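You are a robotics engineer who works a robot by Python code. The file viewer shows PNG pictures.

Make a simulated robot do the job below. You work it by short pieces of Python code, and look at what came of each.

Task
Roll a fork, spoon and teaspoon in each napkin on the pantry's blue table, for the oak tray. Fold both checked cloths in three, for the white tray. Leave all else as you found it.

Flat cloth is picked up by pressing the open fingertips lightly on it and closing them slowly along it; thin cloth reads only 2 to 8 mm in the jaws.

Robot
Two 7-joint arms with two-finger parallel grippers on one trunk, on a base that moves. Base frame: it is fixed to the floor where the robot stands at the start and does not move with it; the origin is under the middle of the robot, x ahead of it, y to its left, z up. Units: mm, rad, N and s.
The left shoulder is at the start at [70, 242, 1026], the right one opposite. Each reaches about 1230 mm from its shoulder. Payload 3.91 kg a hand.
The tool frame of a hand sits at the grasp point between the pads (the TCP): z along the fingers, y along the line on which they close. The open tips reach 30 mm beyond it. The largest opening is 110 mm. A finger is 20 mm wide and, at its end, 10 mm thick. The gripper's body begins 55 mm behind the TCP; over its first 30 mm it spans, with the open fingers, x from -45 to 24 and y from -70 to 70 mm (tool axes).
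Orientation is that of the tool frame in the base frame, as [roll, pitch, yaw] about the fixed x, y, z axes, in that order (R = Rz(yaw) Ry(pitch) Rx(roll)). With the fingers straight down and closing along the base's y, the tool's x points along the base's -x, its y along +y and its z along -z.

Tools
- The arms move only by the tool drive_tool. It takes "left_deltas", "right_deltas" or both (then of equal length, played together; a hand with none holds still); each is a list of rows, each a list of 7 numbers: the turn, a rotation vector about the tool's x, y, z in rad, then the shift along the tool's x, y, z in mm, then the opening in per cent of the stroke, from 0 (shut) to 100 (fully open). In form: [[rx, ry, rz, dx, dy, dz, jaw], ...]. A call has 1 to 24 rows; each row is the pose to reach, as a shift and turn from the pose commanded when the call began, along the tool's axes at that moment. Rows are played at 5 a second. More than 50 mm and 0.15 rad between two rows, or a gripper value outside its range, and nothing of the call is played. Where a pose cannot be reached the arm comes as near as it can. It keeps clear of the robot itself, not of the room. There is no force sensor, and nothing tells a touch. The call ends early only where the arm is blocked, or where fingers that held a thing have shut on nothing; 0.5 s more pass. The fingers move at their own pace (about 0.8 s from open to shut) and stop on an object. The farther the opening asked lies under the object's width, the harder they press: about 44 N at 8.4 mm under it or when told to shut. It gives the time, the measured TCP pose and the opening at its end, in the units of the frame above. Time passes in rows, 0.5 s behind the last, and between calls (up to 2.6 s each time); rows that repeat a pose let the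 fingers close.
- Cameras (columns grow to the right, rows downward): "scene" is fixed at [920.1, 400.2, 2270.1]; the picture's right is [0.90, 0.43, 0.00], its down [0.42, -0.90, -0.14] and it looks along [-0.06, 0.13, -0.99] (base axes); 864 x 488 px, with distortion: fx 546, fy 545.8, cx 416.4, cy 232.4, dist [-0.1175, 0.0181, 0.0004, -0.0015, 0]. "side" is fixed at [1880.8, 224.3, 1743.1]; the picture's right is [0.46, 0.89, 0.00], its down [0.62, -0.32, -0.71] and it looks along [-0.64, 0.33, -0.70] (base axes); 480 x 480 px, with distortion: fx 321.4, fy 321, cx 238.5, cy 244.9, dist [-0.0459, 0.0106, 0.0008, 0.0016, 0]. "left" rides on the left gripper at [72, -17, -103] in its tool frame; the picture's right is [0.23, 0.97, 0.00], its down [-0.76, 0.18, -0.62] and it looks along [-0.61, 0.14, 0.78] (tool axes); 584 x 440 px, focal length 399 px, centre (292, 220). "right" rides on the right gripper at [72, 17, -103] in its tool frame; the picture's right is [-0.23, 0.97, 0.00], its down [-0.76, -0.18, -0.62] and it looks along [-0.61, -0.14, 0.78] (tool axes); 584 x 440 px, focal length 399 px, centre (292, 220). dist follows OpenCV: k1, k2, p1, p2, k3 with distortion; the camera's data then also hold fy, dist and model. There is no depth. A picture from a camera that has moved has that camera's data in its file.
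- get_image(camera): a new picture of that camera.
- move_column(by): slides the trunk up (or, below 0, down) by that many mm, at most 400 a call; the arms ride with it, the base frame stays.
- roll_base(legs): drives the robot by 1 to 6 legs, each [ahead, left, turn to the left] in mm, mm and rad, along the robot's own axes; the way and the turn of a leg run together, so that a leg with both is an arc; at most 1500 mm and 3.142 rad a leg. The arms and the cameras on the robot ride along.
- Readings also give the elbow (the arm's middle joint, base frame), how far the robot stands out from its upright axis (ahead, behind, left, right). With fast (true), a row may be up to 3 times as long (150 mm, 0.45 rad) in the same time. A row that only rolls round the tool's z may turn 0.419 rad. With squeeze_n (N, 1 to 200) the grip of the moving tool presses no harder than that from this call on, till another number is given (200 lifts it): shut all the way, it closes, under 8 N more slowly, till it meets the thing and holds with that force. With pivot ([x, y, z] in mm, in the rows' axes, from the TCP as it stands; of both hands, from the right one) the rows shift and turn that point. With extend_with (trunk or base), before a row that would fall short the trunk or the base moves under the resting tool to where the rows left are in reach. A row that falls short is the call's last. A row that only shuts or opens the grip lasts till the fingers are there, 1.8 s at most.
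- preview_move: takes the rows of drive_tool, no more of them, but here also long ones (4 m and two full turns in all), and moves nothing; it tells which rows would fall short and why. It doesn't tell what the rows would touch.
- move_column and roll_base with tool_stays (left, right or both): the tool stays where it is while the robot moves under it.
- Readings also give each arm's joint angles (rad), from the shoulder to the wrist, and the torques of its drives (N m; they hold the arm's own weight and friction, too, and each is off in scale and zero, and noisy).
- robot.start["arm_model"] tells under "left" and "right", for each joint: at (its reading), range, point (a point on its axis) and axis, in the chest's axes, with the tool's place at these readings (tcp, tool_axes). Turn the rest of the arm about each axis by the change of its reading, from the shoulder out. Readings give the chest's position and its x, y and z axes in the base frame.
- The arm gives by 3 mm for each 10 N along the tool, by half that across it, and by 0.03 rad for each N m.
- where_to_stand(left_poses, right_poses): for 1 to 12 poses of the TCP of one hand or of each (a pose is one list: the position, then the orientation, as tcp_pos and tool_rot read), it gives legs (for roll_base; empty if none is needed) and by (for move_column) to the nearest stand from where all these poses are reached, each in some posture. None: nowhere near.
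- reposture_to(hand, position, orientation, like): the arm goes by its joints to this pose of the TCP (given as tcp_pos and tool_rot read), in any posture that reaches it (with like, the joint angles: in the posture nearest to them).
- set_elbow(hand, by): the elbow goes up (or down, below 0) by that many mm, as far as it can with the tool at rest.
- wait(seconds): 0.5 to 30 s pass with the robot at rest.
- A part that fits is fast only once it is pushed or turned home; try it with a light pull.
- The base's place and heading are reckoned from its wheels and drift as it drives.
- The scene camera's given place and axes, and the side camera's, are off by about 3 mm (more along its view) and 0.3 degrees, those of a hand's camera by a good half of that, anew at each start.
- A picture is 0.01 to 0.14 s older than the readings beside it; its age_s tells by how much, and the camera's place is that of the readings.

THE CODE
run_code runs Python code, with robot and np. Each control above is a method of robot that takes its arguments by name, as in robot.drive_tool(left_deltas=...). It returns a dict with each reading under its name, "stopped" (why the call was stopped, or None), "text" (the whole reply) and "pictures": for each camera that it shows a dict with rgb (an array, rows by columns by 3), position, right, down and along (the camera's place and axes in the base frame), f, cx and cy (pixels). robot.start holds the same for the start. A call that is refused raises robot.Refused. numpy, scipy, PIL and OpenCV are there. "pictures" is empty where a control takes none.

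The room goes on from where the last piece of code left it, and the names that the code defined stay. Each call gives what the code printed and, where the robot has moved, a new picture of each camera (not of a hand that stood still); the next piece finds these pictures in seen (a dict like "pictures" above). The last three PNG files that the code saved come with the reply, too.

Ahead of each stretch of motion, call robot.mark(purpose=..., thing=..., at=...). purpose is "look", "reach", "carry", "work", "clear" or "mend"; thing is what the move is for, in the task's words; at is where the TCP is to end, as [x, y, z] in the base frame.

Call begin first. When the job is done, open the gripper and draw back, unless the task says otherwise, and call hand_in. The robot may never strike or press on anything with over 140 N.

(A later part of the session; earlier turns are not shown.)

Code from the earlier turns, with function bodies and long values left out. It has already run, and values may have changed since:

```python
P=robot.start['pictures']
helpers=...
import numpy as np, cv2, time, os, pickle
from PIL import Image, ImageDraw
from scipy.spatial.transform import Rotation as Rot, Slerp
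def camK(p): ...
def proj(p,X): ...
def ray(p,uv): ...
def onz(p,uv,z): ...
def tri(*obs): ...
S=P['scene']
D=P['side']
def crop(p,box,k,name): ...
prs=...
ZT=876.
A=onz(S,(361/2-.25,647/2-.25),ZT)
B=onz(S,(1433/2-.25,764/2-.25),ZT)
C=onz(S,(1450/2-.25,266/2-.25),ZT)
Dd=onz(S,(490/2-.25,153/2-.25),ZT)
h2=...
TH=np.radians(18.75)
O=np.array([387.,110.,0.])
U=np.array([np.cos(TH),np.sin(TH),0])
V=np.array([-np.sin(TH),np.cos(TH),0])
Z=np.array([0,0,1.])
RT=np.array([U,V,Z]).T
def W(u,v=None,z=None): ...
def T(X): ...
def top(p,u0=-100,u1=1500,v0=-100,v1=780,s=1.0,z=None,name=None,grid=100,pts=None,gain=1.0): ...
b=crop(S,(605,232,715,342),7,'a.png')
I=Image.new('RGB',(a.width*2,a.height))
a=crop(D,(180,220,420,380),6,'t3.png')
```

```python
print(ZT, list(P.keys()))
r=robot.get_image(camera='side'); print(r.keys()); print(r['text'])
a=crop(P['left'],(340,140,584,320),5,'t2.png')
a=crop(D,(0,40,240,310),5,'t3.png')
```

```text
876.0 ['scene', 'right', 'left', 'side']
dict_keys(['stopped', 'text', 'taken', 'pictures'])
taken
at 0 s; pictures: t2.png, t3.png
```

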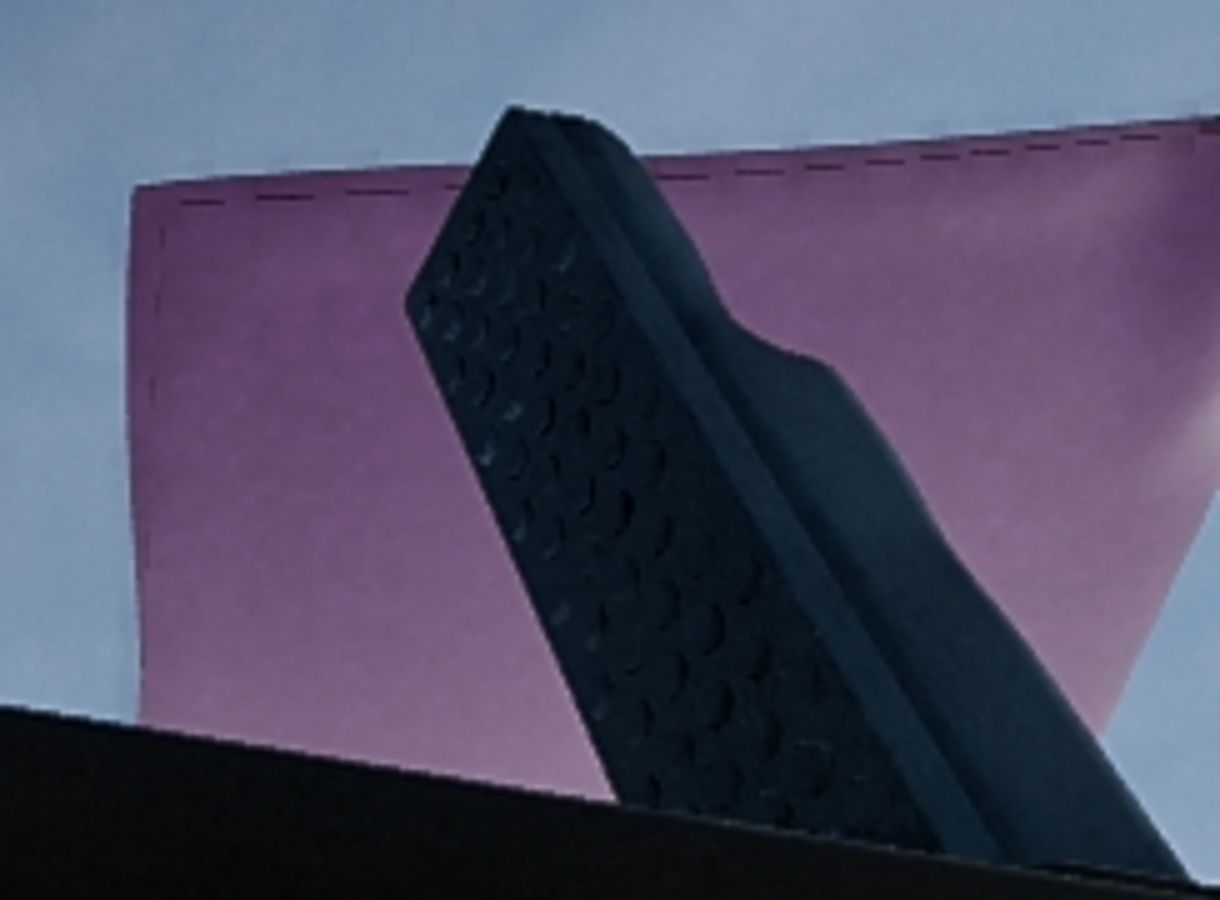

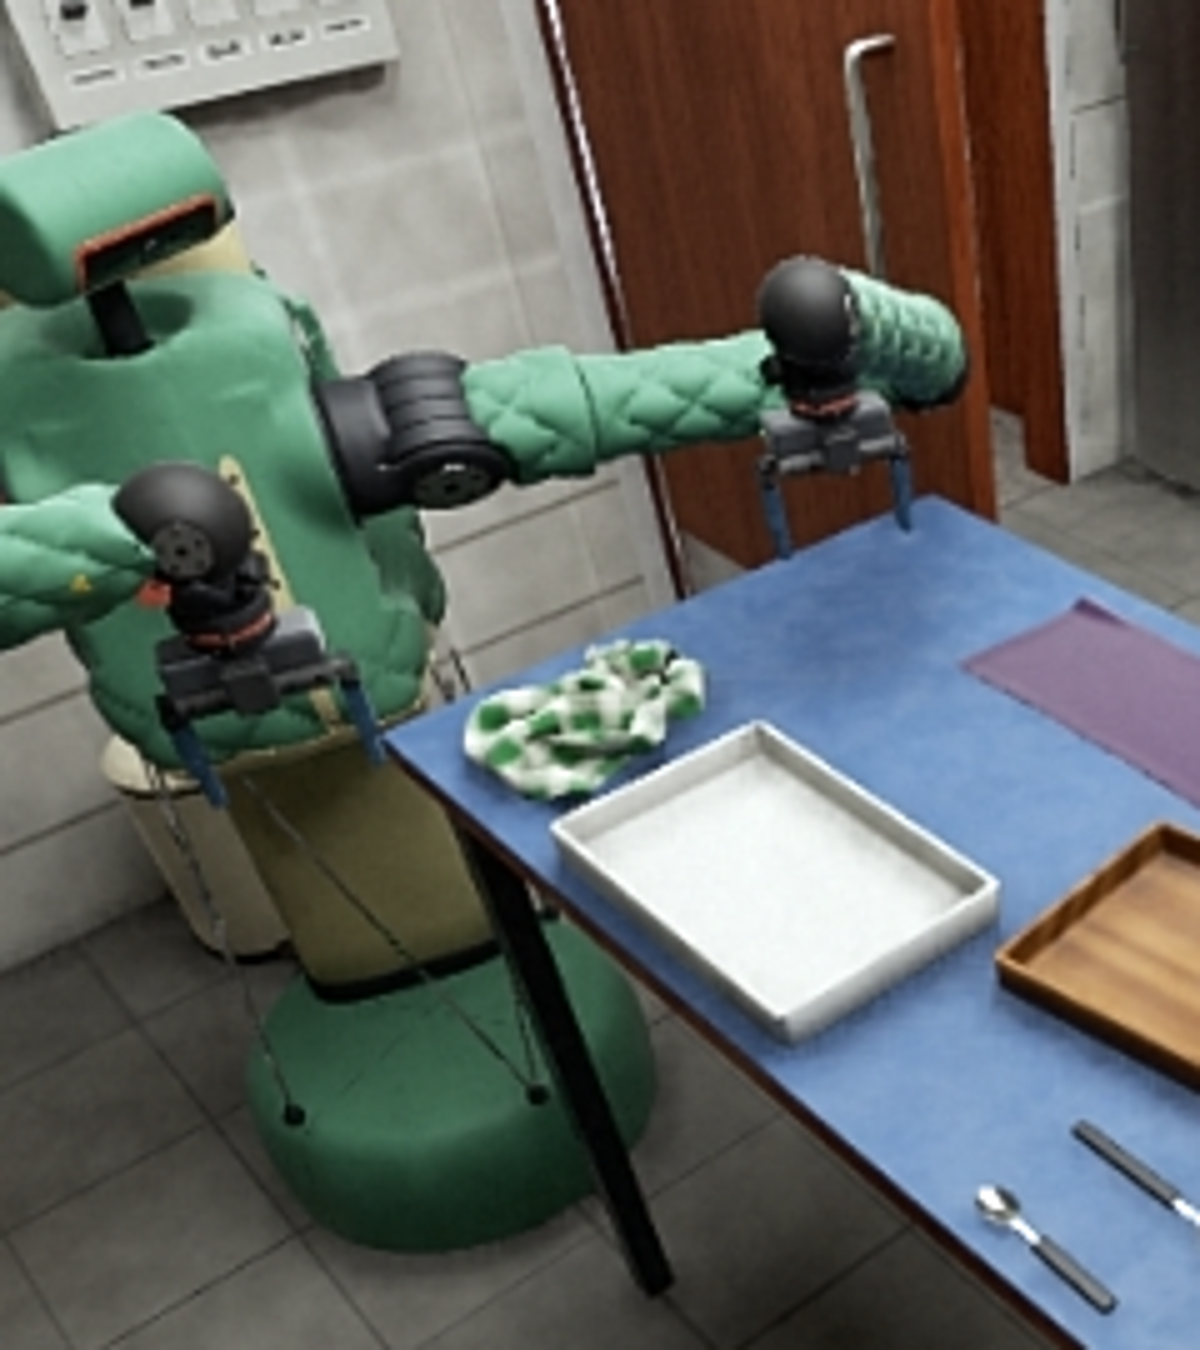

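```python
h3=r'''
from scipy.optimize import least_squares
AM=robot.start['arm_model']
def fk(hand,q):
    m=AM[hand]; R=np.eye(3); t=np.zeros(3); pts=[]
    for i in range(7):
        a=np.array(m['axis'][i]); a=a/np.linalg.norm(a); p=np.array(m['point'][i])
        pts.append(R@p+t)
        Ri=Rot.from_rotvec(a*(q[i]-m['at'][i])).as_matrix()
        t=R@(p-Ri@p)+t; R=R@Ri
    return R@np.array(m['tcp'])+t, R@np.array(m['tool_axes']).T, np.array(pts)
R0=np.array([[0,-1,0],[-1,0,0],[0,0,-1.]]).T   # tool axes in the table frame: x toward the robot, y to its left, z down
def ori(yaw=0,tu=0,tv=0):
    # yaw about z (deg); tu: gripper body leans toward +u; tv: body leans toward +v
    return (Rot.from_rotvec([-np.radians(tv),0,0])*Rot.from_rotvec([0,np.radians(tu),0])*Rot.from_rotvec([0,0,np.radians(yaw)])).as_matrix()@R0
def ik(hand,p,R,chest,q0=None,w=0.02):
    cp,cR=chest; pl=cR.T@(np.array(p,float)-cp); Rl=cR.T@R
    lo,hi=np.array(AM[hand]['range']).T
    q0=np.clip(np.array(AM[hand]['at'] if q0 is None else q0),lo+1e-3,hi-1e-3)
    def f(q):
        a,b,_=fk(hand,q); return np.r_[(a-pl)/100,Rot.from_matrix(b@Rl.T).as_rotvec()*3,w*(q-q0),w*0.5*((q-(lo+hi)/2)/((hi-lo)/2))**5]
    s=least_squares(f,q0,bounds=(lo,hi)); a,b,pts=fk(hand,s.x)
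    return s.x,np.linalg.norm(a-pl),np.linalg.norm(Rot.from_matrix(b@Rl.T).as_rotvec()),pts@cR.T+cp
'''
open('helpers.py','a').write(h3); exec(h3)
print('strip',tri((S,(117,305)),(D,(66,185))), 'napkin corner',tri((S,(321.3,161.9)),(P['left'],(366.5,177)),(D,(192,173))), tri((S,(321.3,161.9)),(P['left'],(366.5,177))))
def chest_at(u,v,z): return (np.array([u,v,z]),Rot.from_rotvec([0,0,np.pi/2]).as_matrix())
poses=[('left',(910,120,905),ori(-90)),('left',(910,120,905),ori(90)),('left',(935,30,905),ori(-90)),('left',(590,570,915),ori(0)),('left',(590,570,915),ori(180)),('left',(590,560,905),ori(0,30)),('left',(520,560,905),ori(0,-70)),
('right',(1147,570,905),ori(0)),('right',(1265,465,905),ori(21)),('right',(1255,610,905),ori(90)),('right',(1255,610,905),ori(-90)),('right',(1210,32,905),ori(90)),('right',(1210,32,905),ori(-90)),('right',(590,570,915),ori(0)),('right',(800,540,905),ori(0,-30)),('right',(880,540,905),ori(0,70)),
('left',(140,150,930),ori(0)),('right',(230,80,930),ori(0)),('left',(250,650,905),ori(0)),('right',(550,650,905),ori(0)),('right',(550,650,1280),ori(0)),('left',(310,130,915),ori(0)),('right',(610,130,915),ori(0))]
for ch in [(660,-285,1300)]:
    print(ch)
    for h,p,R in poses:
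        q,e,er,pts=ik(h,p,R,chest_at(*ch),q0=[1.2,0.6,1.3*(1 if h=='left' else -1),1.5,1.8,-1.4,1.0])
        print(h,p,q,round(e,1),round(er,3),pts[3].round())
```

```text
strip (array([155.84,  48.12, 772.11]), [3.7, 3.7]) napkin corner (array([534.4 , 644.48, 881.7 ]), [6.1, 3.2, 7.4]) (array([531.99, 639.07, 889.23]), [0.1, 0.1])
(660, -285, 1300)
left (910, 120, 905) [-0.16 -0.4  -0.81  2.02 -0.47 -2.01 -1.03] 29.4 0.149 [ 655. -272.  816.]
left (910, 120, 905) [-0.16 -0.4  -0.81  2.02 -0.47 -2.01  2.11] 29.4 0.149 [ 655. -272.  816.]
left (935, 30, 905) [-0.32 -0.4  -0.95  2.08 -0.58 -2.01 -0.99] 25.4 0.12 [ 659. -353.  833.]
left (590, 570, 915) [ 0.83  0.27 -0.75  1.43  0.74 -1.9   0.7 ] 0.0 0.0 [298. 187. 969.]
left (590, 570, 915) [ 0.63 -0.4   0.18  1.43 -0.47 -2.01  3.  ] 3.9 0.02 [625. 105. 921.]
left (590, 560, 905) [ 0.59 -0.4   0.01  1.36  2.22  1.95  3.  ] 1.0 0.005 [631.  88. 910.]
left (520, 560, 905) [ 0.51  0.11  0.    1.37  1.35 -1.7   0.29] 0.0 0.0 [358.  74. 853.]
right (1147, 570, 905) [ 1.25  0.94 -1.47  1.37  1.41 -1.38  0.44] 0.0 0.0 [1320.  111. 1193.]
right (1265, 465, 905) [ 1.17  1.19 -1.43  1.53  1.43 -1.34 -0.02] 0.0 0.0 [1395.   -4. 1213.]
right (1255, 610, 905) [ 1.28  0.91 -1.49  1.1   1.48 -1.36 -1.38] 0.0 0.0 [1311.  124. 1201.]
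right (1255, 610, 905) [ 1.24  0.91 -1.42  1.1   1.44 -1.39  1.76] 0.0 0.0 [1311.  122. 1190.]
right (1210, 32, 905) [ 0.85  1.87 -1.54  2.4   1.18 -0.99 -0.91] 0.0 0.0 [1435. -313. 1379.]
right (1210, 32, 905) [ 1.06  1.87 -1.71  2.4   1.17 -1.06  2.2 ] 0.0 0.0 [1434. -334. 1353.]
right (590, 570, 915) [ 1.33  0.25 -1.59  1.29  1.37 -1.44  1.06] 0.0 0.0 [1003.  296. 1176.]
right (800, 540, 905) [ 1.43  0.44 -1.81  1.47  1.22 -1.73  1.08] 0.0 0.0 [1103.  277. 1222.]
right (880, 540, 905) [ 0.71  0.72 -0.81  1.4   2.15 -1.16  0.15] 0.0 0.0 [1242.   75.  996.]
left (140, 150, 930) [-0.41  0.96  0.33  2.28  1.05 -1.82  0.42] 0.0 0.0 [ -29. -309. 1014.]
right (230, 80, 930) [ 1.21 -0.32 -1.69  1.65  1.23 -1.59  1.98] 0.0 0.0 [ 702.  246. 1121.]
left (250, 650, 905) [ 0.84  0.49 -0.49  1.15  0.71 -1.81  0.19] 0.0 0.0 [ 180.  162. 1006.]
right (550, 650, 905) [ 1.35  0.06 -1.6   0.92  1.42 -1.41  0.87] 0.0 0.0 [ 904.  307. 1182.]
right (550, 650, 1280) [ 1.71  0.07 -1.48  0.96  1.64 -1.74  0.89] 0.0 0.0 [ 910.  313. 1384.]
left (310, 130, 915) [-0.13  1.   -0.18  2.46  0.97 -1.82  0.83] 0.0 0.0 [ -31. -222. 1003.]
right (610, 130, 915) [ 1.11  0.43 -1.62  2.29  1.1  -1.66  1.84] 0.0 0.0 [1099.  232. 1077.]
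at 0 s; pictures: none, as the robot has not moved
```

```python
QN=[1.5,0.6,-1.5,1.6,1.5,-1.5,1.0]
for ch in [(670,-300,1300)]:
    for h,p,R in poses:
        if h=='left':
            q,e,er,pts=ik(h,p,R,chest_at(*ch),q0=QN)
            print(h,p,q,round(e,1),round(er,3),pts[3].round())
def leg_to(a,b):
    th=b[2]-a[2]; c,s=np.cos(a[2]),np.sin(a[2]); d=np.array([[c,s],[-s,c]])@(np.array(b[:2])-a[:2])
    Vm=np.eye(2) if abs(th)<1e-6 else np.array([[np.sin(th),-(1-np.cos(th))],[1-np.cos(th),np.sin(th)]])/th
    return [*np.linalg.solve(Vm,d),th]
def arc(a,l,n=10):
    out=[]
    for t in np.linspace(0,1,n+1)[1:]:
        th=l[2]*t; Vm=np.eye(2) if abs(th)<1e-6 else np.array([[np.sin(th),-(1-np.cos(th))],[1-np.cos(th),np.sin(th)]])/th
        d=Vm@np.array(l[:2])*t; c,s=np.cos(a[2]),np.sin(a[2])
        out.append([*(np.array(a[:2])+np.array([[c,-s],[s,c]])@d),a[2]+th])
    return np.array(out)
a=np.array([*T([-0.6,-3.5,0])[:2],0.001-TH]); b=np.array([-130,-400,np.radians(20)]); c=np.array([670,-300,np.pi/2])
for s_,e_ in((a,b),(b,c)):
    l=leg_to(s_,e_); print(l)
    for x in arc(s_,l):
        R=np.array([[np.cos(x[2]),-np.sin(x[2])],[np.sin(x[2]),np.cos(x[2])]])
        print(x, round(np.hypot(max(-4-x[0],0),min(x[1]+2,0))), 'Relbow',x[:2]+R@[559,-437],'Lelbow',x[:2]+R@[69,784])
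```

```text
left (910, 120, 905) [ 1.35  0.04 -1.82  1.98  1.27 -1.42  0.42] 0.0 0.0 [ 447.  290. 1179.]
left (910, 120, 905) [ 0.57  0.03 -1.2   1.98  0.64 -2.01  3.  ] 19.4 0.1 [450.  70. 856.]
left (935, 30, 905) [ 1.32 -0.08 -1.85  2.04  1.24 -1.46  0.6 ] 0.0 0.0 [ 508.  281. 1165.]
left (590, 570, 915) [ 1.35  0.47 -1.61  1.39  1.41 -1.4   0.93] 0.0 0.0 [ 217.  249. 1195.]
left (590, 570, 915) [ 0.66 -0.4   0.21  1.39 -0.49 -1.99  3.  ] 1.2 0.006 [634. 103. 932.]
left (590, 560, 905) [ 1.45  0.31 -1.84  1.32  1.27 -1.7   1.05] 0.0 0.0 [ 300.  284. 1231.]
left (520, 560, 905) [ 0.77  0.62 -0.86  1.32  2.12 -1.13  0.17] 0.0 0.0 [141. 102. 995.]
left (140, 150, 930) [ 1.28  1.65 -1.72  2.25  1.31 -1.22  0.64] 0.0 0.0 [-111. -244. 1300.]
left (250, 650, 905) [ 1.33  0.72 -1.56  1.09  1.48 -1.36  0.38] 0.0 0.0 [ 104.  183. 1203.]
left (310, 130, 915) [ 1.23  1.4  -1.74  2.43  1.15 -1.29  1.09] 0.0 0.0 [ -96. -121. 1257.]
[np.float64(273.91256827440543), np.float64(-428.298790605284), np.float64(0.6753150851478027)]
[-389.64  -31.79   -0.26] 387 Relbow [  38.96 -597.26] Lelbow [-122.35  708.47]
[-372.49  -79.64   -0.19] 377 Relbow [  93.28 -614.9 ] Lelbow [-155.77  676.97]
[-352.16 -126.22   -0.12] 370 Relbow [ 148.67 -628.83] Lelbow [-186.99  643.28]
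[-328.73 -171.33   -0.06] 366 Relbow [ 204.88 -639.  ] Lelbow [-215.86  607.56]
[-302.31 -214.75    0.01] 366 Relbow [ 261.64 -645.35] Lelbow [-242.25  569.98]
[-273.01 -256.3     0.08] 370 Relbow [ 318.71 -647.85] Lelbow [-266.05  530.7 ]
[-240.99 -295.77    0.15] 377 Relbow [ 375.81 -646.5 ] Lelbow [-287.15  489.91]
[-206.37 -332.98    0.21] 388 Relbow [ 432.69 -641.3 ] Lelbow [-305.44  447.79]
[-169.32 -367.78    0.28] 401 Relbow [ 489.09 -632.27] Lelbow [-320.85  404.52]
[-130.   -400.      0.35] 417 Relbow [ 544.75 -619.46] Lelbow [-333.31  360.32]
[np.float64(575.9327877904666), np.float64(-636.8382540366324), np.float64(1.2217304763960306)]
[ -51.84 -435.41    0.47] 436 Relbow [ 644.63 -571.  ] Lelbow [-346.29  294.46]
[  30.06 -461.04    0.59] 459 Relbow [ 737.86 -510.74] Lelbow [-351.15  227.51]
[ 114.46 -476.49    0.72] 474 Relbow [ 823.04 -439.56] Lelbow [-347.81  160.47]
[ 200.13 -481.54    0.84] 480 Relbow [ 898.92 -358.54] Lelbow [-336.33   94.33]
[ 285.76 -476.12    0.96] 474 Relbow [ 964.36 -268.87] Lelbow [-316.87   30.09]
[ 370.1  -460.3     1.08] 458 Relbow [1018.39 -171.89] Lelbow [-289.73  -31.31]
[ 451.89 -434.32    1.2 ] 432 Relbow [1060.19  -69.05] Lelbow [-255.31  -88.94]
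[ 529.89 -398.56    1.33] 397 Relbow [1089.15   38.12] Lelbow [-214.13 -141.94]
[ 602.96 -353.56    1.45] 352 Relbow [1104.83  148.01] Lelbow [-166.79 -189.53]
[ 670.   -300.      1.57] 298 Relbow [1107.  259.] Lelbow [-114. -231.]
at 0 s; pictures: none, as the robot has not moved
```

```python
h4=r'''
ST={'last':robot.start,'cmd':{},'jaw':{'left':100.,'right':100.}}
O0=np.array([387.,110.,0.]); TH0=np.radians(18.75)
def setframe(o,th):
    global O,TH,U,V,RT
    O=np.array(o,float); TH=th
    U=np.array([np.cos(TH),np.sin(TH),0]); V=np.array([-np.sin(TH),np.cos(TH),0]); RT=np.array([U,V,Z]).T
def measb(h,r=None):
    r=r or ST['last']; return np.array(r[h+'_tcp_pos'],float),Rot.from_euler('xyz',r[h+'_tool_rot']).as_matrix()
def meas(h,r=None):
    p,R=measb(h,r); return T(p),RT.T@R
def sync(hs=('left','right')):
    for h in hs: ST['cmd'][h]=measb(h)
def cmd(h):
    p,R=ST['cmd'][h]; return T(p),RT.T@R
def mark(purpose,thing,at):
    robot.mark(purpose=purpose,thing=thing,at=[round(float(x),1) for x in W(at)])
def chest(r=None):
    r=r or ST['last']; return T(r['chest position']),RT.T@np.array(r['chest axes']).T
def rep(r=None,hs=('left','right')):
    r=r or ST['last']
    print('t',r['time_s'],'stopped',r['stopped'],'chest',chest(r)[0])
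    for h in hs:
        p,R=meas(h,r); s=''
        if h in ST['cmd']:
            pc,Rc=cmd(h); s='off %s %.3f'%(p-pc,np.linalg.norm(Rot.from_matrix(R@Rc.T).as_rotvec()))
        print(' ',h,p,'grip',r[h+'_grip_width'],s,'q',np.array(r[h+'_joint angles']),'elb',T(r[h+'_elbow']).round())
'''
open('helpers.py','a').write(h4); exec(h4)
mark('reach','fork',(1147,570,1000))
r=robot.move_column(by=275); ST['last']=r; rep()
a=np.array([*T([*r['robot x, y, heading'][:2],0])[:2],r['robot x, y, heading'][2]-TH])
l=leg_to(a,b); r=robot.roll_base(legs=[[float(x) for x in l]]); ST['last']=r; print(r['text']); rep()
print(T([*r['robot x, y, heading'][:2],0]),np.degrees(r['robot x, y, heading'][2]-TH))
```

```text
t 3.9 stopped None chest [-391.09   21.98 1299.9 ]
  left [ 224.28  409.65 1301.7 ] grip 110.0  q [-0.63  1.46  1.13  2.2   1.8  -2.02  0.59] elb [ -85.  741. 1272.]
  right [ 222.83 -129.71 1303.6 ] grip 110.0  q [ 1.83  0.44 -1.47  1.91  1.85 -1.68  1.5 ] elb [ -14. -574. 1432.]
time_s: 7.1
left_tcp_pos: [391.4, 429.7, 1302.5]
left_tool_rot: [-3.14, -0.002, -2.456]
left_grip_width: 110.0
left_joint angles: [-0.63, 1.461, 1.136, 2.197, 1.801, -2.025, 0.592]
left_joint torques: [10.57, 30.89, 13.72, -3.0, 0.25, 0.12, -0.39]
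left_elbow: [-51.1, 342.0, 1271.0]
right_tcp_pos: [848.1, 143.6, 1305.3]
right_tool_rot: [-3.138, 0.0, -2.454]
right_grip_width: 110.0
right_joint angles: [1.827, 0.435, -1.471, 1.909, 1.854, -1.684, 1.501]
right_joint torques: [43.98, 0.25, 19.13, -1.88, -0.06, -0.19, -0.23]
right_elbow: [1102.0, -291.0, 1433.0]
trunk travel left (down, up): [-746.0, 194.0]
robot x, y, heading: [395.5, -305.4, 0.684]
stands out: [690.0, 270.0, 870.0, 510.0]
chest position: [396.1, -297.1, 1300.0]
chest axes: [[0.7737, 0.6335, -0.0064], [-0.6336, 0.7737, -0.0046], [0.002, 0.0076, 1.0]]
t 7.1 stopped None chest [-122.24 -388.42 1300.  ]
  left [ 106.93  301.32 1302.5 ] grip 110.0  q [-0.63  1.46  1.14  2.2   1.8  -2.02  0.59] elb [-340.  361. 1271.]
  right [ 447.43 -116.4  1305.3 ] grip 110.0  q [ 1.83  0.43 -1.47  1.91  1.85 -1.68  1.5 ] elb [ 548. -610. 1433.]
[-125.48 -396.09    0.  ] 20.440313186948313
at 7 s; pictures: scene, right, left, side
```

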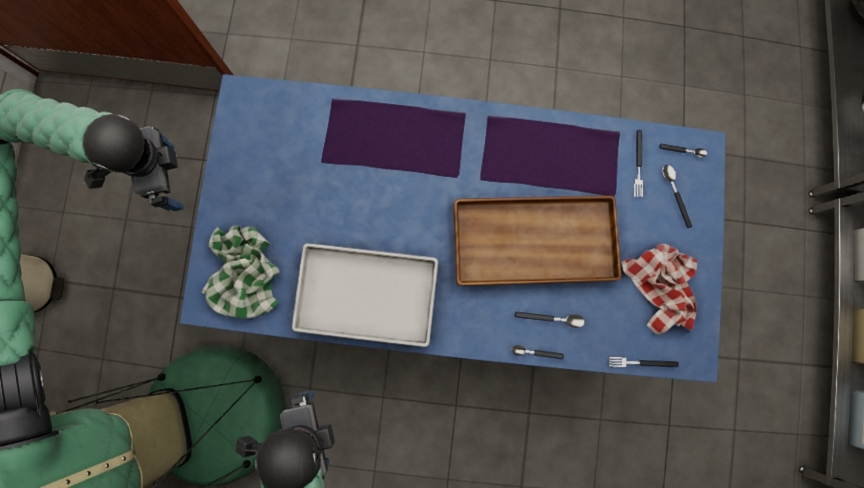

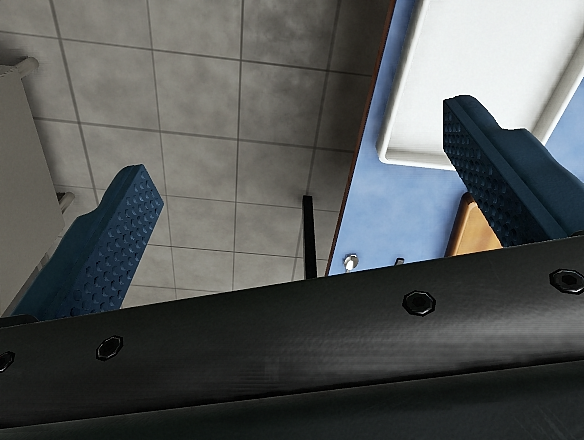

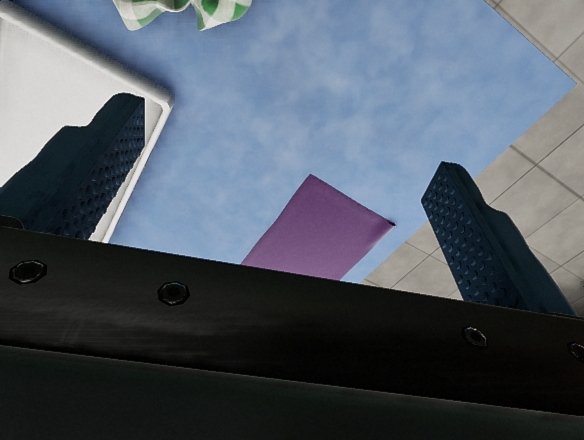

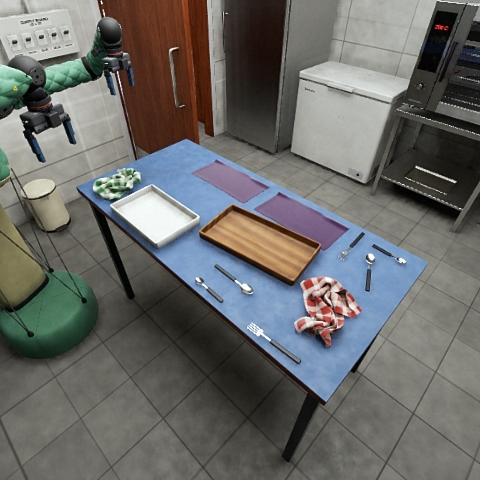

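```python
P1={k:dict(v) for k,v in seen.items()}
r=ST['last']
a=np.array([*T([*r['robot x, y, heading'][:2],0])[:2],r['robot x, y, heading'][2]-TH])
l=leg_to(a,np.array([670,-305,np.pi/2])); r=robot.roll_base(legs=[[float(x) for x in l]]); ST['last']=r; rep()
print(T([*r['robot x, y, heading'][:2],0]),np.degrees(r['robot x, y, heading'][2]-TH))
```

```text
t 12.5 stopped None chest [ 666.15 -298.04 1300.  ]
  left [  96.54  153.41 1302.4 ] grip 110.0  q [-0.63  1.46  1.14  2.2   1.8  -2.02  0.59] elb [-112. -247. 1271.]
  right [ 605.57  330.49 1305.2 ] grip 110.0  q [ 1.83  0.43 -1.47  1.91  1.85 -1.68  1.5 ] elb [1103.  256. 1433.]
[ 672.12 -305.67    0.  ] 90.68493886998723
at 13 s; pictures: scene, right, left, side
```

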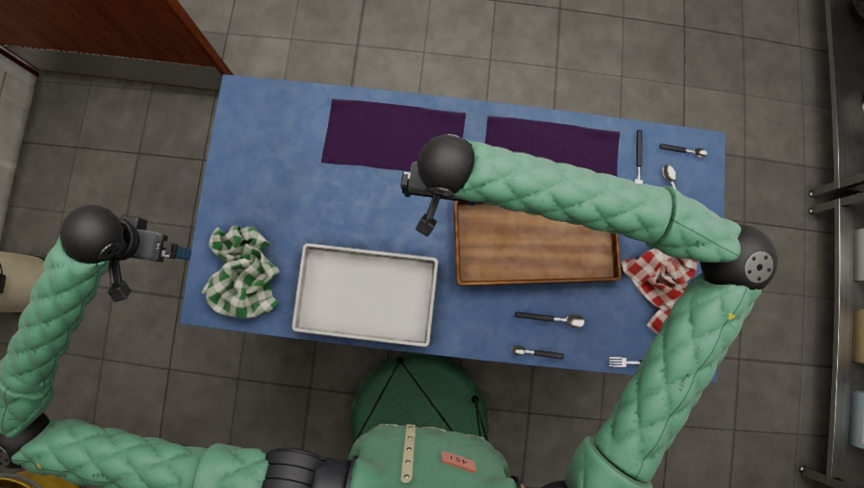

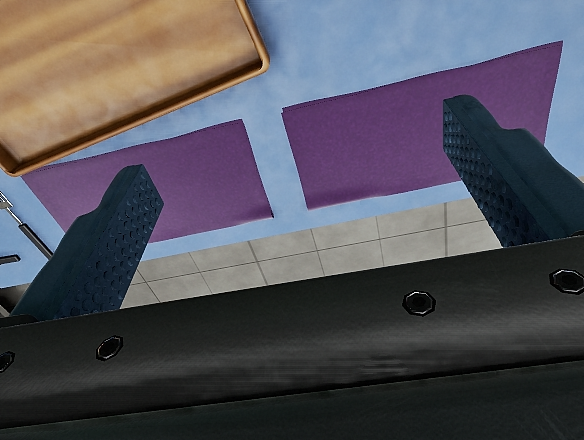

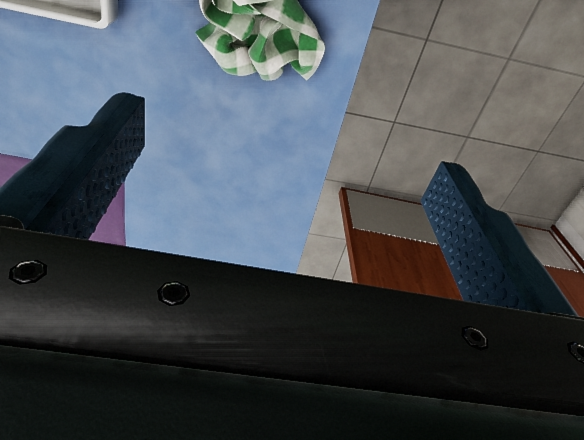

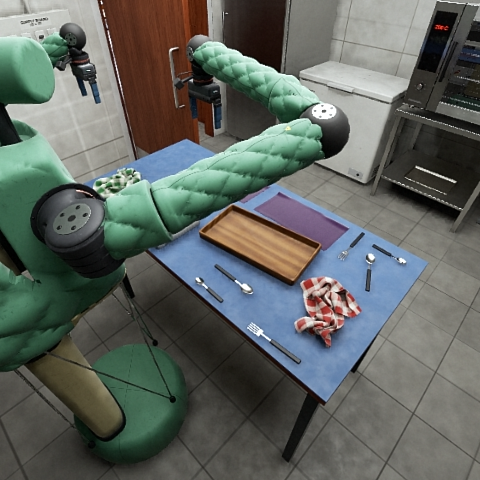

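```python
P2={k:dict(v) for k,v in seen.items()}
def zoom(p,box,k,name=None,step=10,gain=1.0):
    a=p['rgb'] if gain==1 else (255*(p['rgb']/255.)**(1/gain)).astype(np.uint8)
    im=Image.fromarray(a).crop(box); im=im.resize((im.width*k,im.height*k),Image.BICUBIC); d=ImageDraw.Draw(im,'RGBA')
    if step:
        for x in range(int(np.ceil(box[0]/step))*step,box[2],step):
            X=(x-box[0]+.5)*k; d.line([(X,0),(X,8)],fill=(255,255,0,255)); d.text((X+2,8),str(x),fill=(255,255,0,255))
        for y in range(int(np.ceil(box[1]/step))*step,box[3],step):
            Y=(y-box[1]+.5)*k; d.line([(0,Y),(8,Y)],fill=(255,255,0,255)); d.text((10,Y-4),str(y),fill=(255,255,0,255))
    if name: im.save(name)
    return im
def cat(ims,name,vert=False):
    if vert:
        I=Image.new('RGB',(max(i.width for i in ims),sum(i.height for i in ims))); y=0
        for i in ims: I.paste(i,(0,y)); y+=i.height
    else:
        I=Image.new('RGB',(sum(i.width for i in ims),max(i.height for i in ims))); x=0
        for i in ims: I.paste(i,(x,0)); x+=i.width
    if name: I.save(name)
    return I
zoom(P2['right'],(0,0,584,300),3,'t1.png',20)
cat([top(P2['right'],-50,1250,300,720,s=1.3,z=880),top(S,-50,1250,300,720,s=1.3,z=880)],'t2.png',True)
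cat([top(P2['left'],-50,500,100,720,s=1.3,z=880),top(P1['scene'],-50,500,100,720,s=1.3,z=880)],'t3.png')
```

```text
at 13 s; pictures: t1.png, t2.png, t3.png
```

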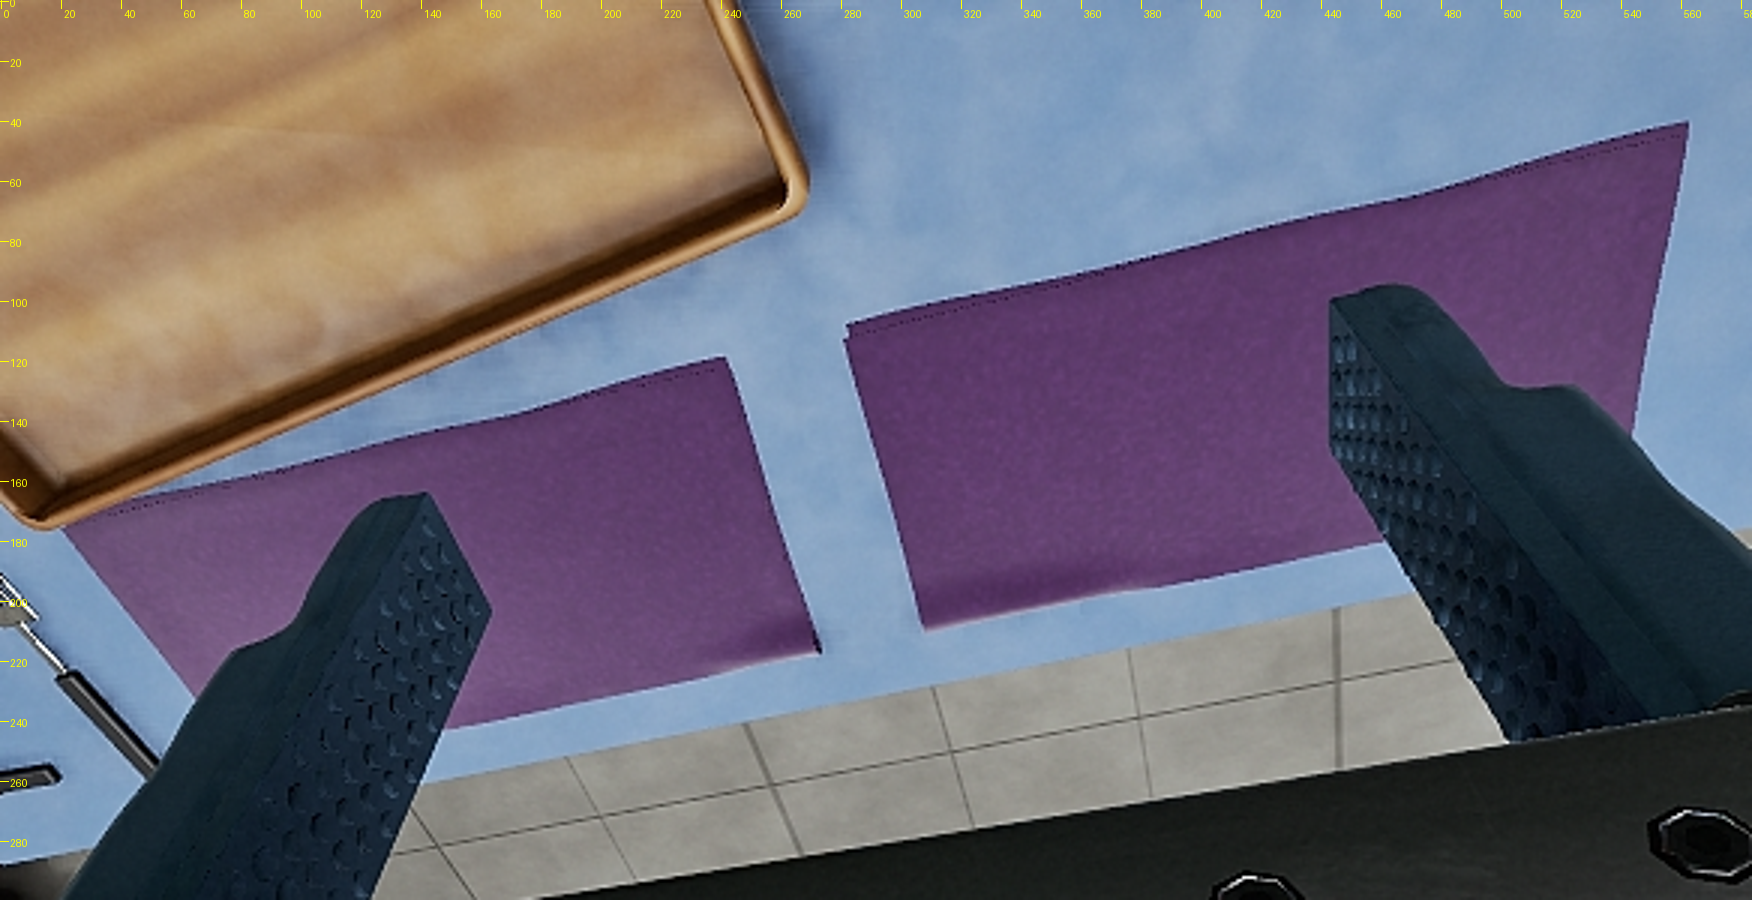

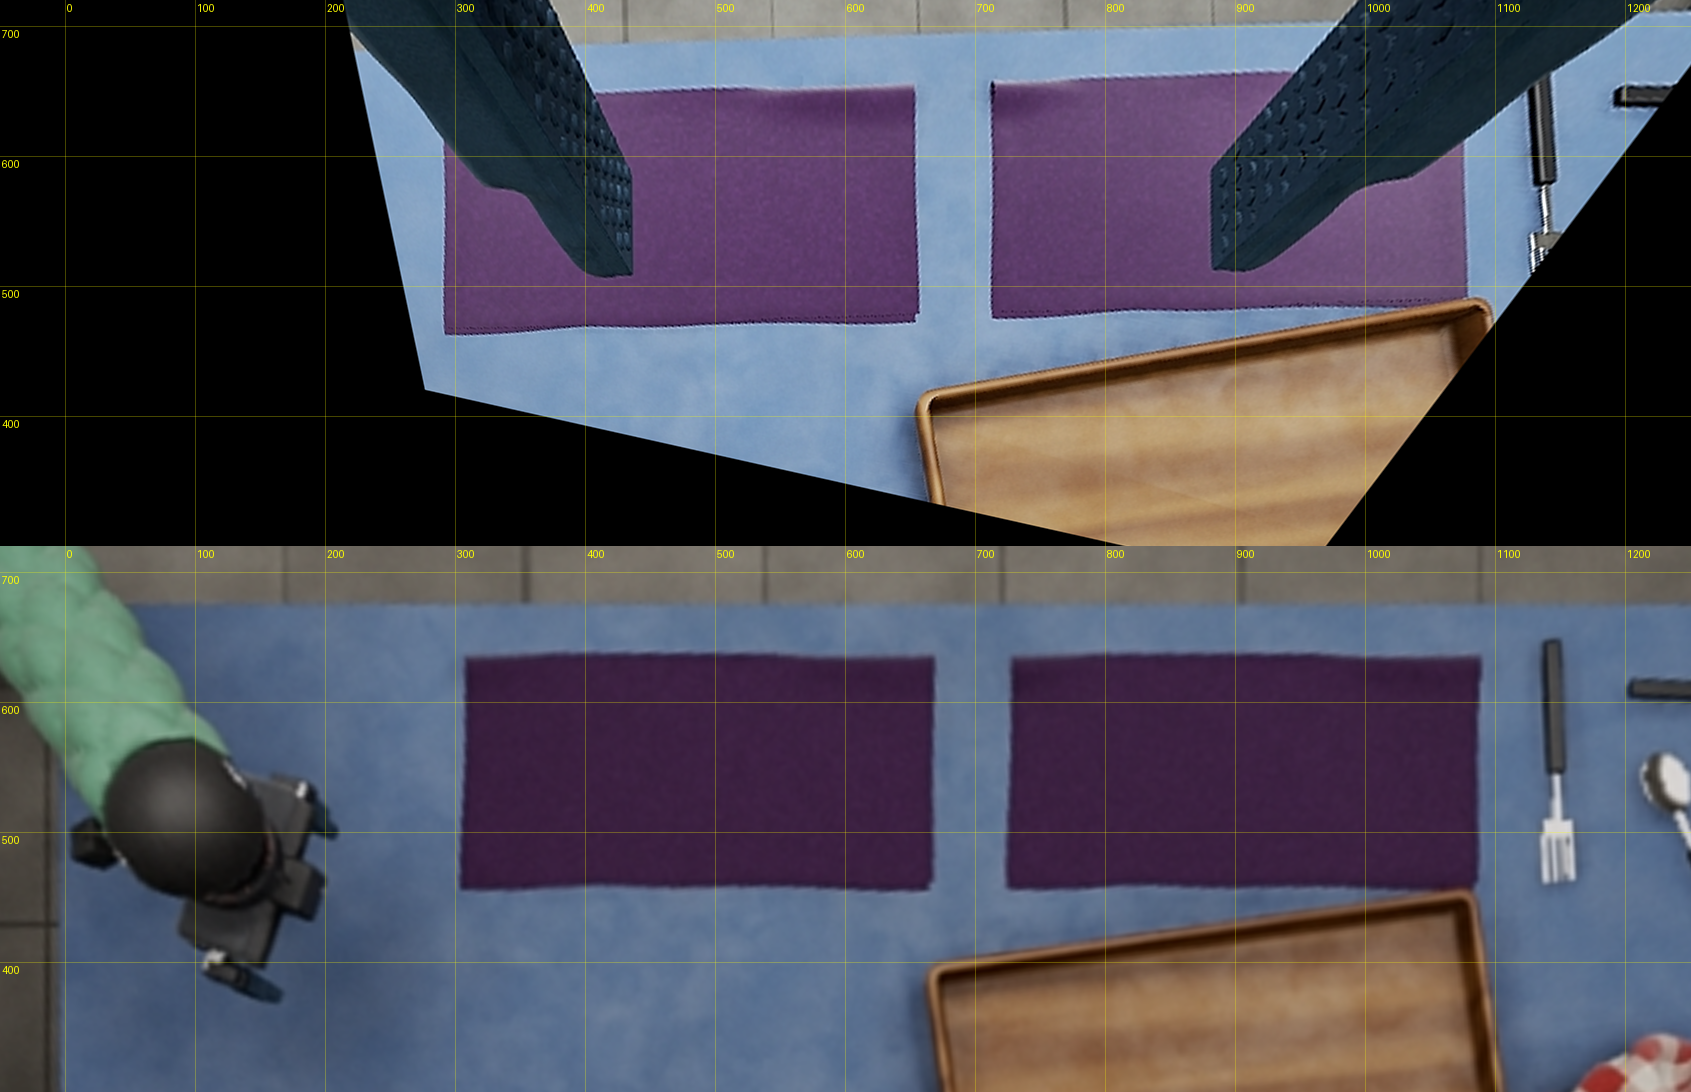

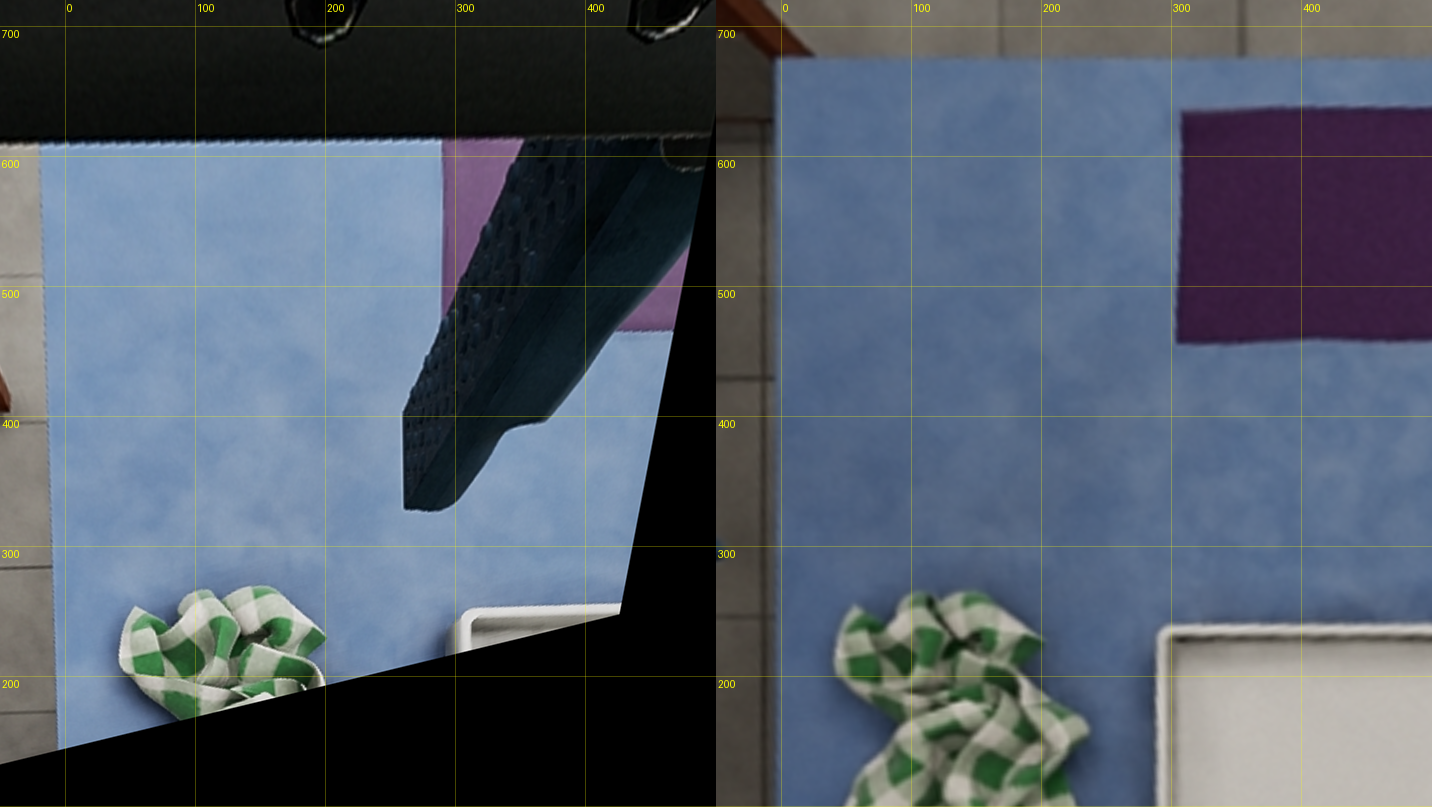

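```python
def fit2d(a,b):
    a=np.array(a,float); b=np.array(b,float); ca,cb=a.mean(0),b.mean(0); A=a-ca; B=b-cb
    th=np.arctan2((A[:,0]*B[:,1]-A[:,1]*B[:,0]).sum(),(A*B).sum()); R=np.array([[np.cos(th),-np.sin(th)],[np.sin(th),np.cos(th)]])
    t=cb-R@ca; return th,t,(a@R.T+t-b)
th,t,res=fit2d([(304,456),(666,456),(668,635),(724,456),(728,635),(1146,546),(1203,610),(-5,200),(-5,600)],[(292,463),(655,473),(653,653),(713,475),(712,657),(1138,579),(1192,646),(-7,198),(-19,598)])
print(np.degrees(th),t,res)
# fixed cameras in table coordinates
FIX={k:dict(pos=T(P[k]['position']),R=camK(P[k])[2]@RT) for k in ('scene','side')}
setframe(W(t[0],t[1],0),TH+th); ZT=880.
h5=r'''
def fx(p,k):
    q=dict(p)
    if k in FIX:
        q['position']=W(FIX[k]['pos']); R=FIX[k]['R']@RT.T; q['right'],q['down'],q['along']=R
    return q
LOG=[]
def grab(*ks):
    out={}
    for k in ks or ('scene','side','left','right'):
        out[k]=fx(robot.get_image(camera=k)['pictures'][k],k)
    LOG.append(out); return out
def onT(p,uv,z=None): return T(onz(p,uv,ZT if z is None else z))
def triT(*o):
    X,e=tri(*o); return T(X),e
def slerp(Ra,Rb,t): return Rot.from_rotvec(Rot.from_matrix(Rb@Ra.T).as_rotvec()*t).as_matrix()@Ra
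def sample(paths,step=42,rstep=0.13,roll=0.3,ease=True,n=None):
    """paths: {hand: f(t)->(p,R,jaw)}, t in 0..1. Returns {hand: [(p,R,jaw)]} evenly timed."""
    ts=np.linspace(0,1,241); cost=np.zeros(240); 
    for h,f in paths.items():
        Q=[f(t) for t in ts]
        for i in range(240):
            rv=Rot.from_matrix(Q[i][1].T@Q[i+1][1]).as_rotvec()
            cost[i]=max(cost[i],np.linalg.norm(Q[i+1][0]-Q[i][0])/step,np.linalg.norm(rv)/rstep,1e-6)
    s=np.r_[0,np.cumsum(cost)]; L=s[-1]
    if ease:
        N=n or max(int(np.ceil(L+1.0)),2); w=np.ones(N); w[0]=w[-1]=0.5
    else:
        N=n or max(int(np.ceil(L)),1); w=np.ones(N)
    tt=np.interp(np.cumsum(w)/w.sum()*L,s,ts)
    return {h:[f(t) for t in tt] for h,f in paths.items()}
def line(h,wps,start=None,rad=40,jaw0=None):
    """rounded polyline through wps=[(p,R or None,jaw mm or None)], from the commanded pose"""
    p0,Ra=start[:2] if start is not None else cmd(h)
    j0=start[2] if start is not None and len(start)>2 else ST['jaw'][h]*1.1
    Ps=[np.array(p0,float)]; Rs=[Ra]; Js=[j0]
    for w in wps:
        w=list(w)+[None]*(3-len(w))
        Ps.append(Ps[-1] if w[0] is None else np.array(w[0],float)); Rs.append(Rs[-1] if w[1] is None else w[1]); Js.append(Js[-1] if w[2] is None else w[2])
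    n=len(wps); Ls=[max(np.linalg.norm(Ps[i+1]-Ps[i]),1e-6) for i in range(n)]
    def f(t):
        x=min(max(t,0),1)*n; i=min(int(x),n-1); a=x-i
        p=Ps[i]+(Ps[i+1]-Ps[i])*a
        for k in (i,i+1):
            if 0<k<n and rad>0:
                r_=min(rad,Ls[k-1]/2,Ls[k]/2); d=(a*Ls[i] if k==i else -(1-a)*Ls[i])
                if abs(d)<r_ and r_>0.5:
                    A=Ps[k]+(Ps[k-1]-Ps[k])/Ls[k-1]*r_; B=Ps[k]+(Ps[k+1]-Ps[k])/Ls[k]*r_; b=(d+r_)/(2*r_)
                    p=(1-b)**2*A+2*b*(1-b)*Ps[k]+b*b*B
        return p,slerp(Rs[i],Rs[i+1],a),Js[i]+(Js[i+1]-Js[i])*a
    return f
def torows(h,Q,base=None):
    p0,Ra=base or ST['cmd'][h]; rows=[]
    for p,R,j in Q:
        rows.append([*map(float,Rot.from_matrix(Ra.T@(RT@R)).as_rotvec()),*map(float,Ra.T@(W(p)-p0)),float(np.clip(j/1.1,0,100))])
    return rows
def pad(Qs):
    n=max(len(q) for q in Qs.values())
    return {h:list(q)+[q[-1]]*(n-len(q)) for h,q in Qs.items()}
def preview(Qs):
    Qs=pad(Qs); n=len(next(iter(Qs.values()))); idx=np.unique(np.linspace(0,n-1,min(n,24)).round().astype(int))
    r=robot.preview_move(**{h+'_deltas':torows(h,[q[i] for i in idx]) for h,q in Qs.items()}); print(r['text']); return r
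def play(Qs,verbose=True,**kw):
    Qs=pad(Qs); n=len(next(iter(Qs.values()))); k=int(np.ceil(n/24)); m=int(np.ceil(n/k))
    for a in range(0,n,m):
        r=robot.drive_tool(**{h+'_deltas':torows(h,q[a:a+m]) for h,q in Qs.items()},**kw); ST['last']=r
        for h,q in Qs.items():
            p,R,j=q[a:a+m][-1]; ST['cmd'][h]=(W(p),RT@R); ST['jaw'][h]=float(np.clip(j/1.1,0,100))
        if r['stopped']:
            print('STOPPED',r['stopped']); rep(); sync(list(Qs)); raise RuntimeError(r['stopped'])
    if verbose: rep(hs=list(Qs))
    return r
def plan(step=42,rstep=0.13,rad=40,ease=True,n=None,**hw):
    return sample({h:line(h,w,rad=rad) for h,w in hw.items()},step,rstep,ease=ease,n=n)
def jaw(verbose=True,n=1,squeeze=None,**hw):
    kw={} if squeeze is None else {'squeeze_n':squeeze}
    return play({h:[(*cmd(h),j)]*n for h,j in hw.items()},verbose,**kw)
def simik(h,Q,q0=None,every=3):
    q=np.array(ST['last'][h+'_joint angles'] if q0 is None else q0)
    for i,(p,R,j) in enumerate(Q):
        q,e,er,pts=ik(h,p,R,chest(),q)
        if i%every==0 or i==len(Q)-1: print(i,np.array(p).round(),q,round(e,1),round(er,3),pts[3].round())
'''
open('helpers.py','a').write(h5); exec(h5)
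S=fx(P1['scene'],'scene'); D=fx(P['side'],'side')
sync(); rep()
cat([top(S,1100,1380,380,680,s=3,z=885,grid=50),top(S,820,1320,-20,280,s=2,z=885,grid=50)],'t1.png')
Q=plan(right=[((1145,570,990),ori(0),50)],left=[((600,150,1150),ori(-55),80),((900,120,990),ori(-90),50)])
print(len(Q['left'])); preview(Q); simik('left',Q['left'])
```

```text
1.7406296470528027 [ 4.67 -1.64] [[ 2.68  0.38]
 [ 1.51  1.38]
 [ 0.08  0.35]
 [ 1.49  1.14]
 [ 1.05 -1.82]
 [-4.44 -0.09]
 [-3.41 -1.38]
 [ 0.6   0.11]
 [ 0.45 -0.07]]
t 12.5 stopped None chest [ 652.17 -316.36 1300.  ]
  left [  96.53  152.19 1302.4 ] grip 110.0 off [0. 0. 0.] 0.000 q [-0.63  1.46  1.14  2.2   1.8  -2.02  0.59] elb [-124. -242. 1271.]
  right [ 610.71  313.72 1305.2 ] grip 110.0 off [0. 0. 0.] 0.000 q [ 1.83  0.43 -1.47  1.91  1.85 -1.68  1.5 ] elb [1105.  224. 1433.]
22
left hand would fall short: row 15, 16, 17, 18, 19, 20, 21, 22 (row 15: joint 1, 2 at its end (1 is at the shoulder); short by 38.0 mm and 0.07 rad; another posture of the arm reaches the last pose; with extend_with the robot looks for a place from which the rows are in reach)
0 [ 116.  152. 1296.] [-0.65  1.48  1.12  2.21  1.8  -1.98  0.58] 0.0 0.0 [-127. -233. 1279.]
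3 [ 235.  152. 1261.] [-0.64  1.63  0.99  2.36  1.86 -1.77  0.61] 0.0 0.0 [-122. -182. 1341.]
6 [ 353.  151. 1225.] [-0.68  1.91  0.89  2.46  1.88 -1.49  0.63] 0.0 0.0 [ -83.  -92. 1446.]
9 [ 472.  151. 1189.] [-0.78  2.24  0.9   2.48  1.87 -1.22  0.66] 0.0 0.0 [  15.   27. 1541.]
12 [ 590.  150. 1152.] [-0.95  2.53  1.03  2.42  1.82 -1.11  0.69] 0.0 0.0 [ 137.  141. 1554.]
15 [ 700.  140. 1096.] [-1.15  2.57  1.17  2.4   1.69 -1.1   0.59] 58.4 0.11 [ 158.  194. 1479.]
18 [ 809.  129. 1038.] [-1.15  2.57  1.11  2.4   1.62 -0.9   0.38] 157.2 0.262 [ 157.  194. 1477.]
21 [900. 120. 990.] [-1.15  2.57  1.07  2.41  1.58 -0.78  0.21] 245.6 0.364 [ 157.  194. 1476.]
at 13 s; pictures: scene, side, t1.png
```

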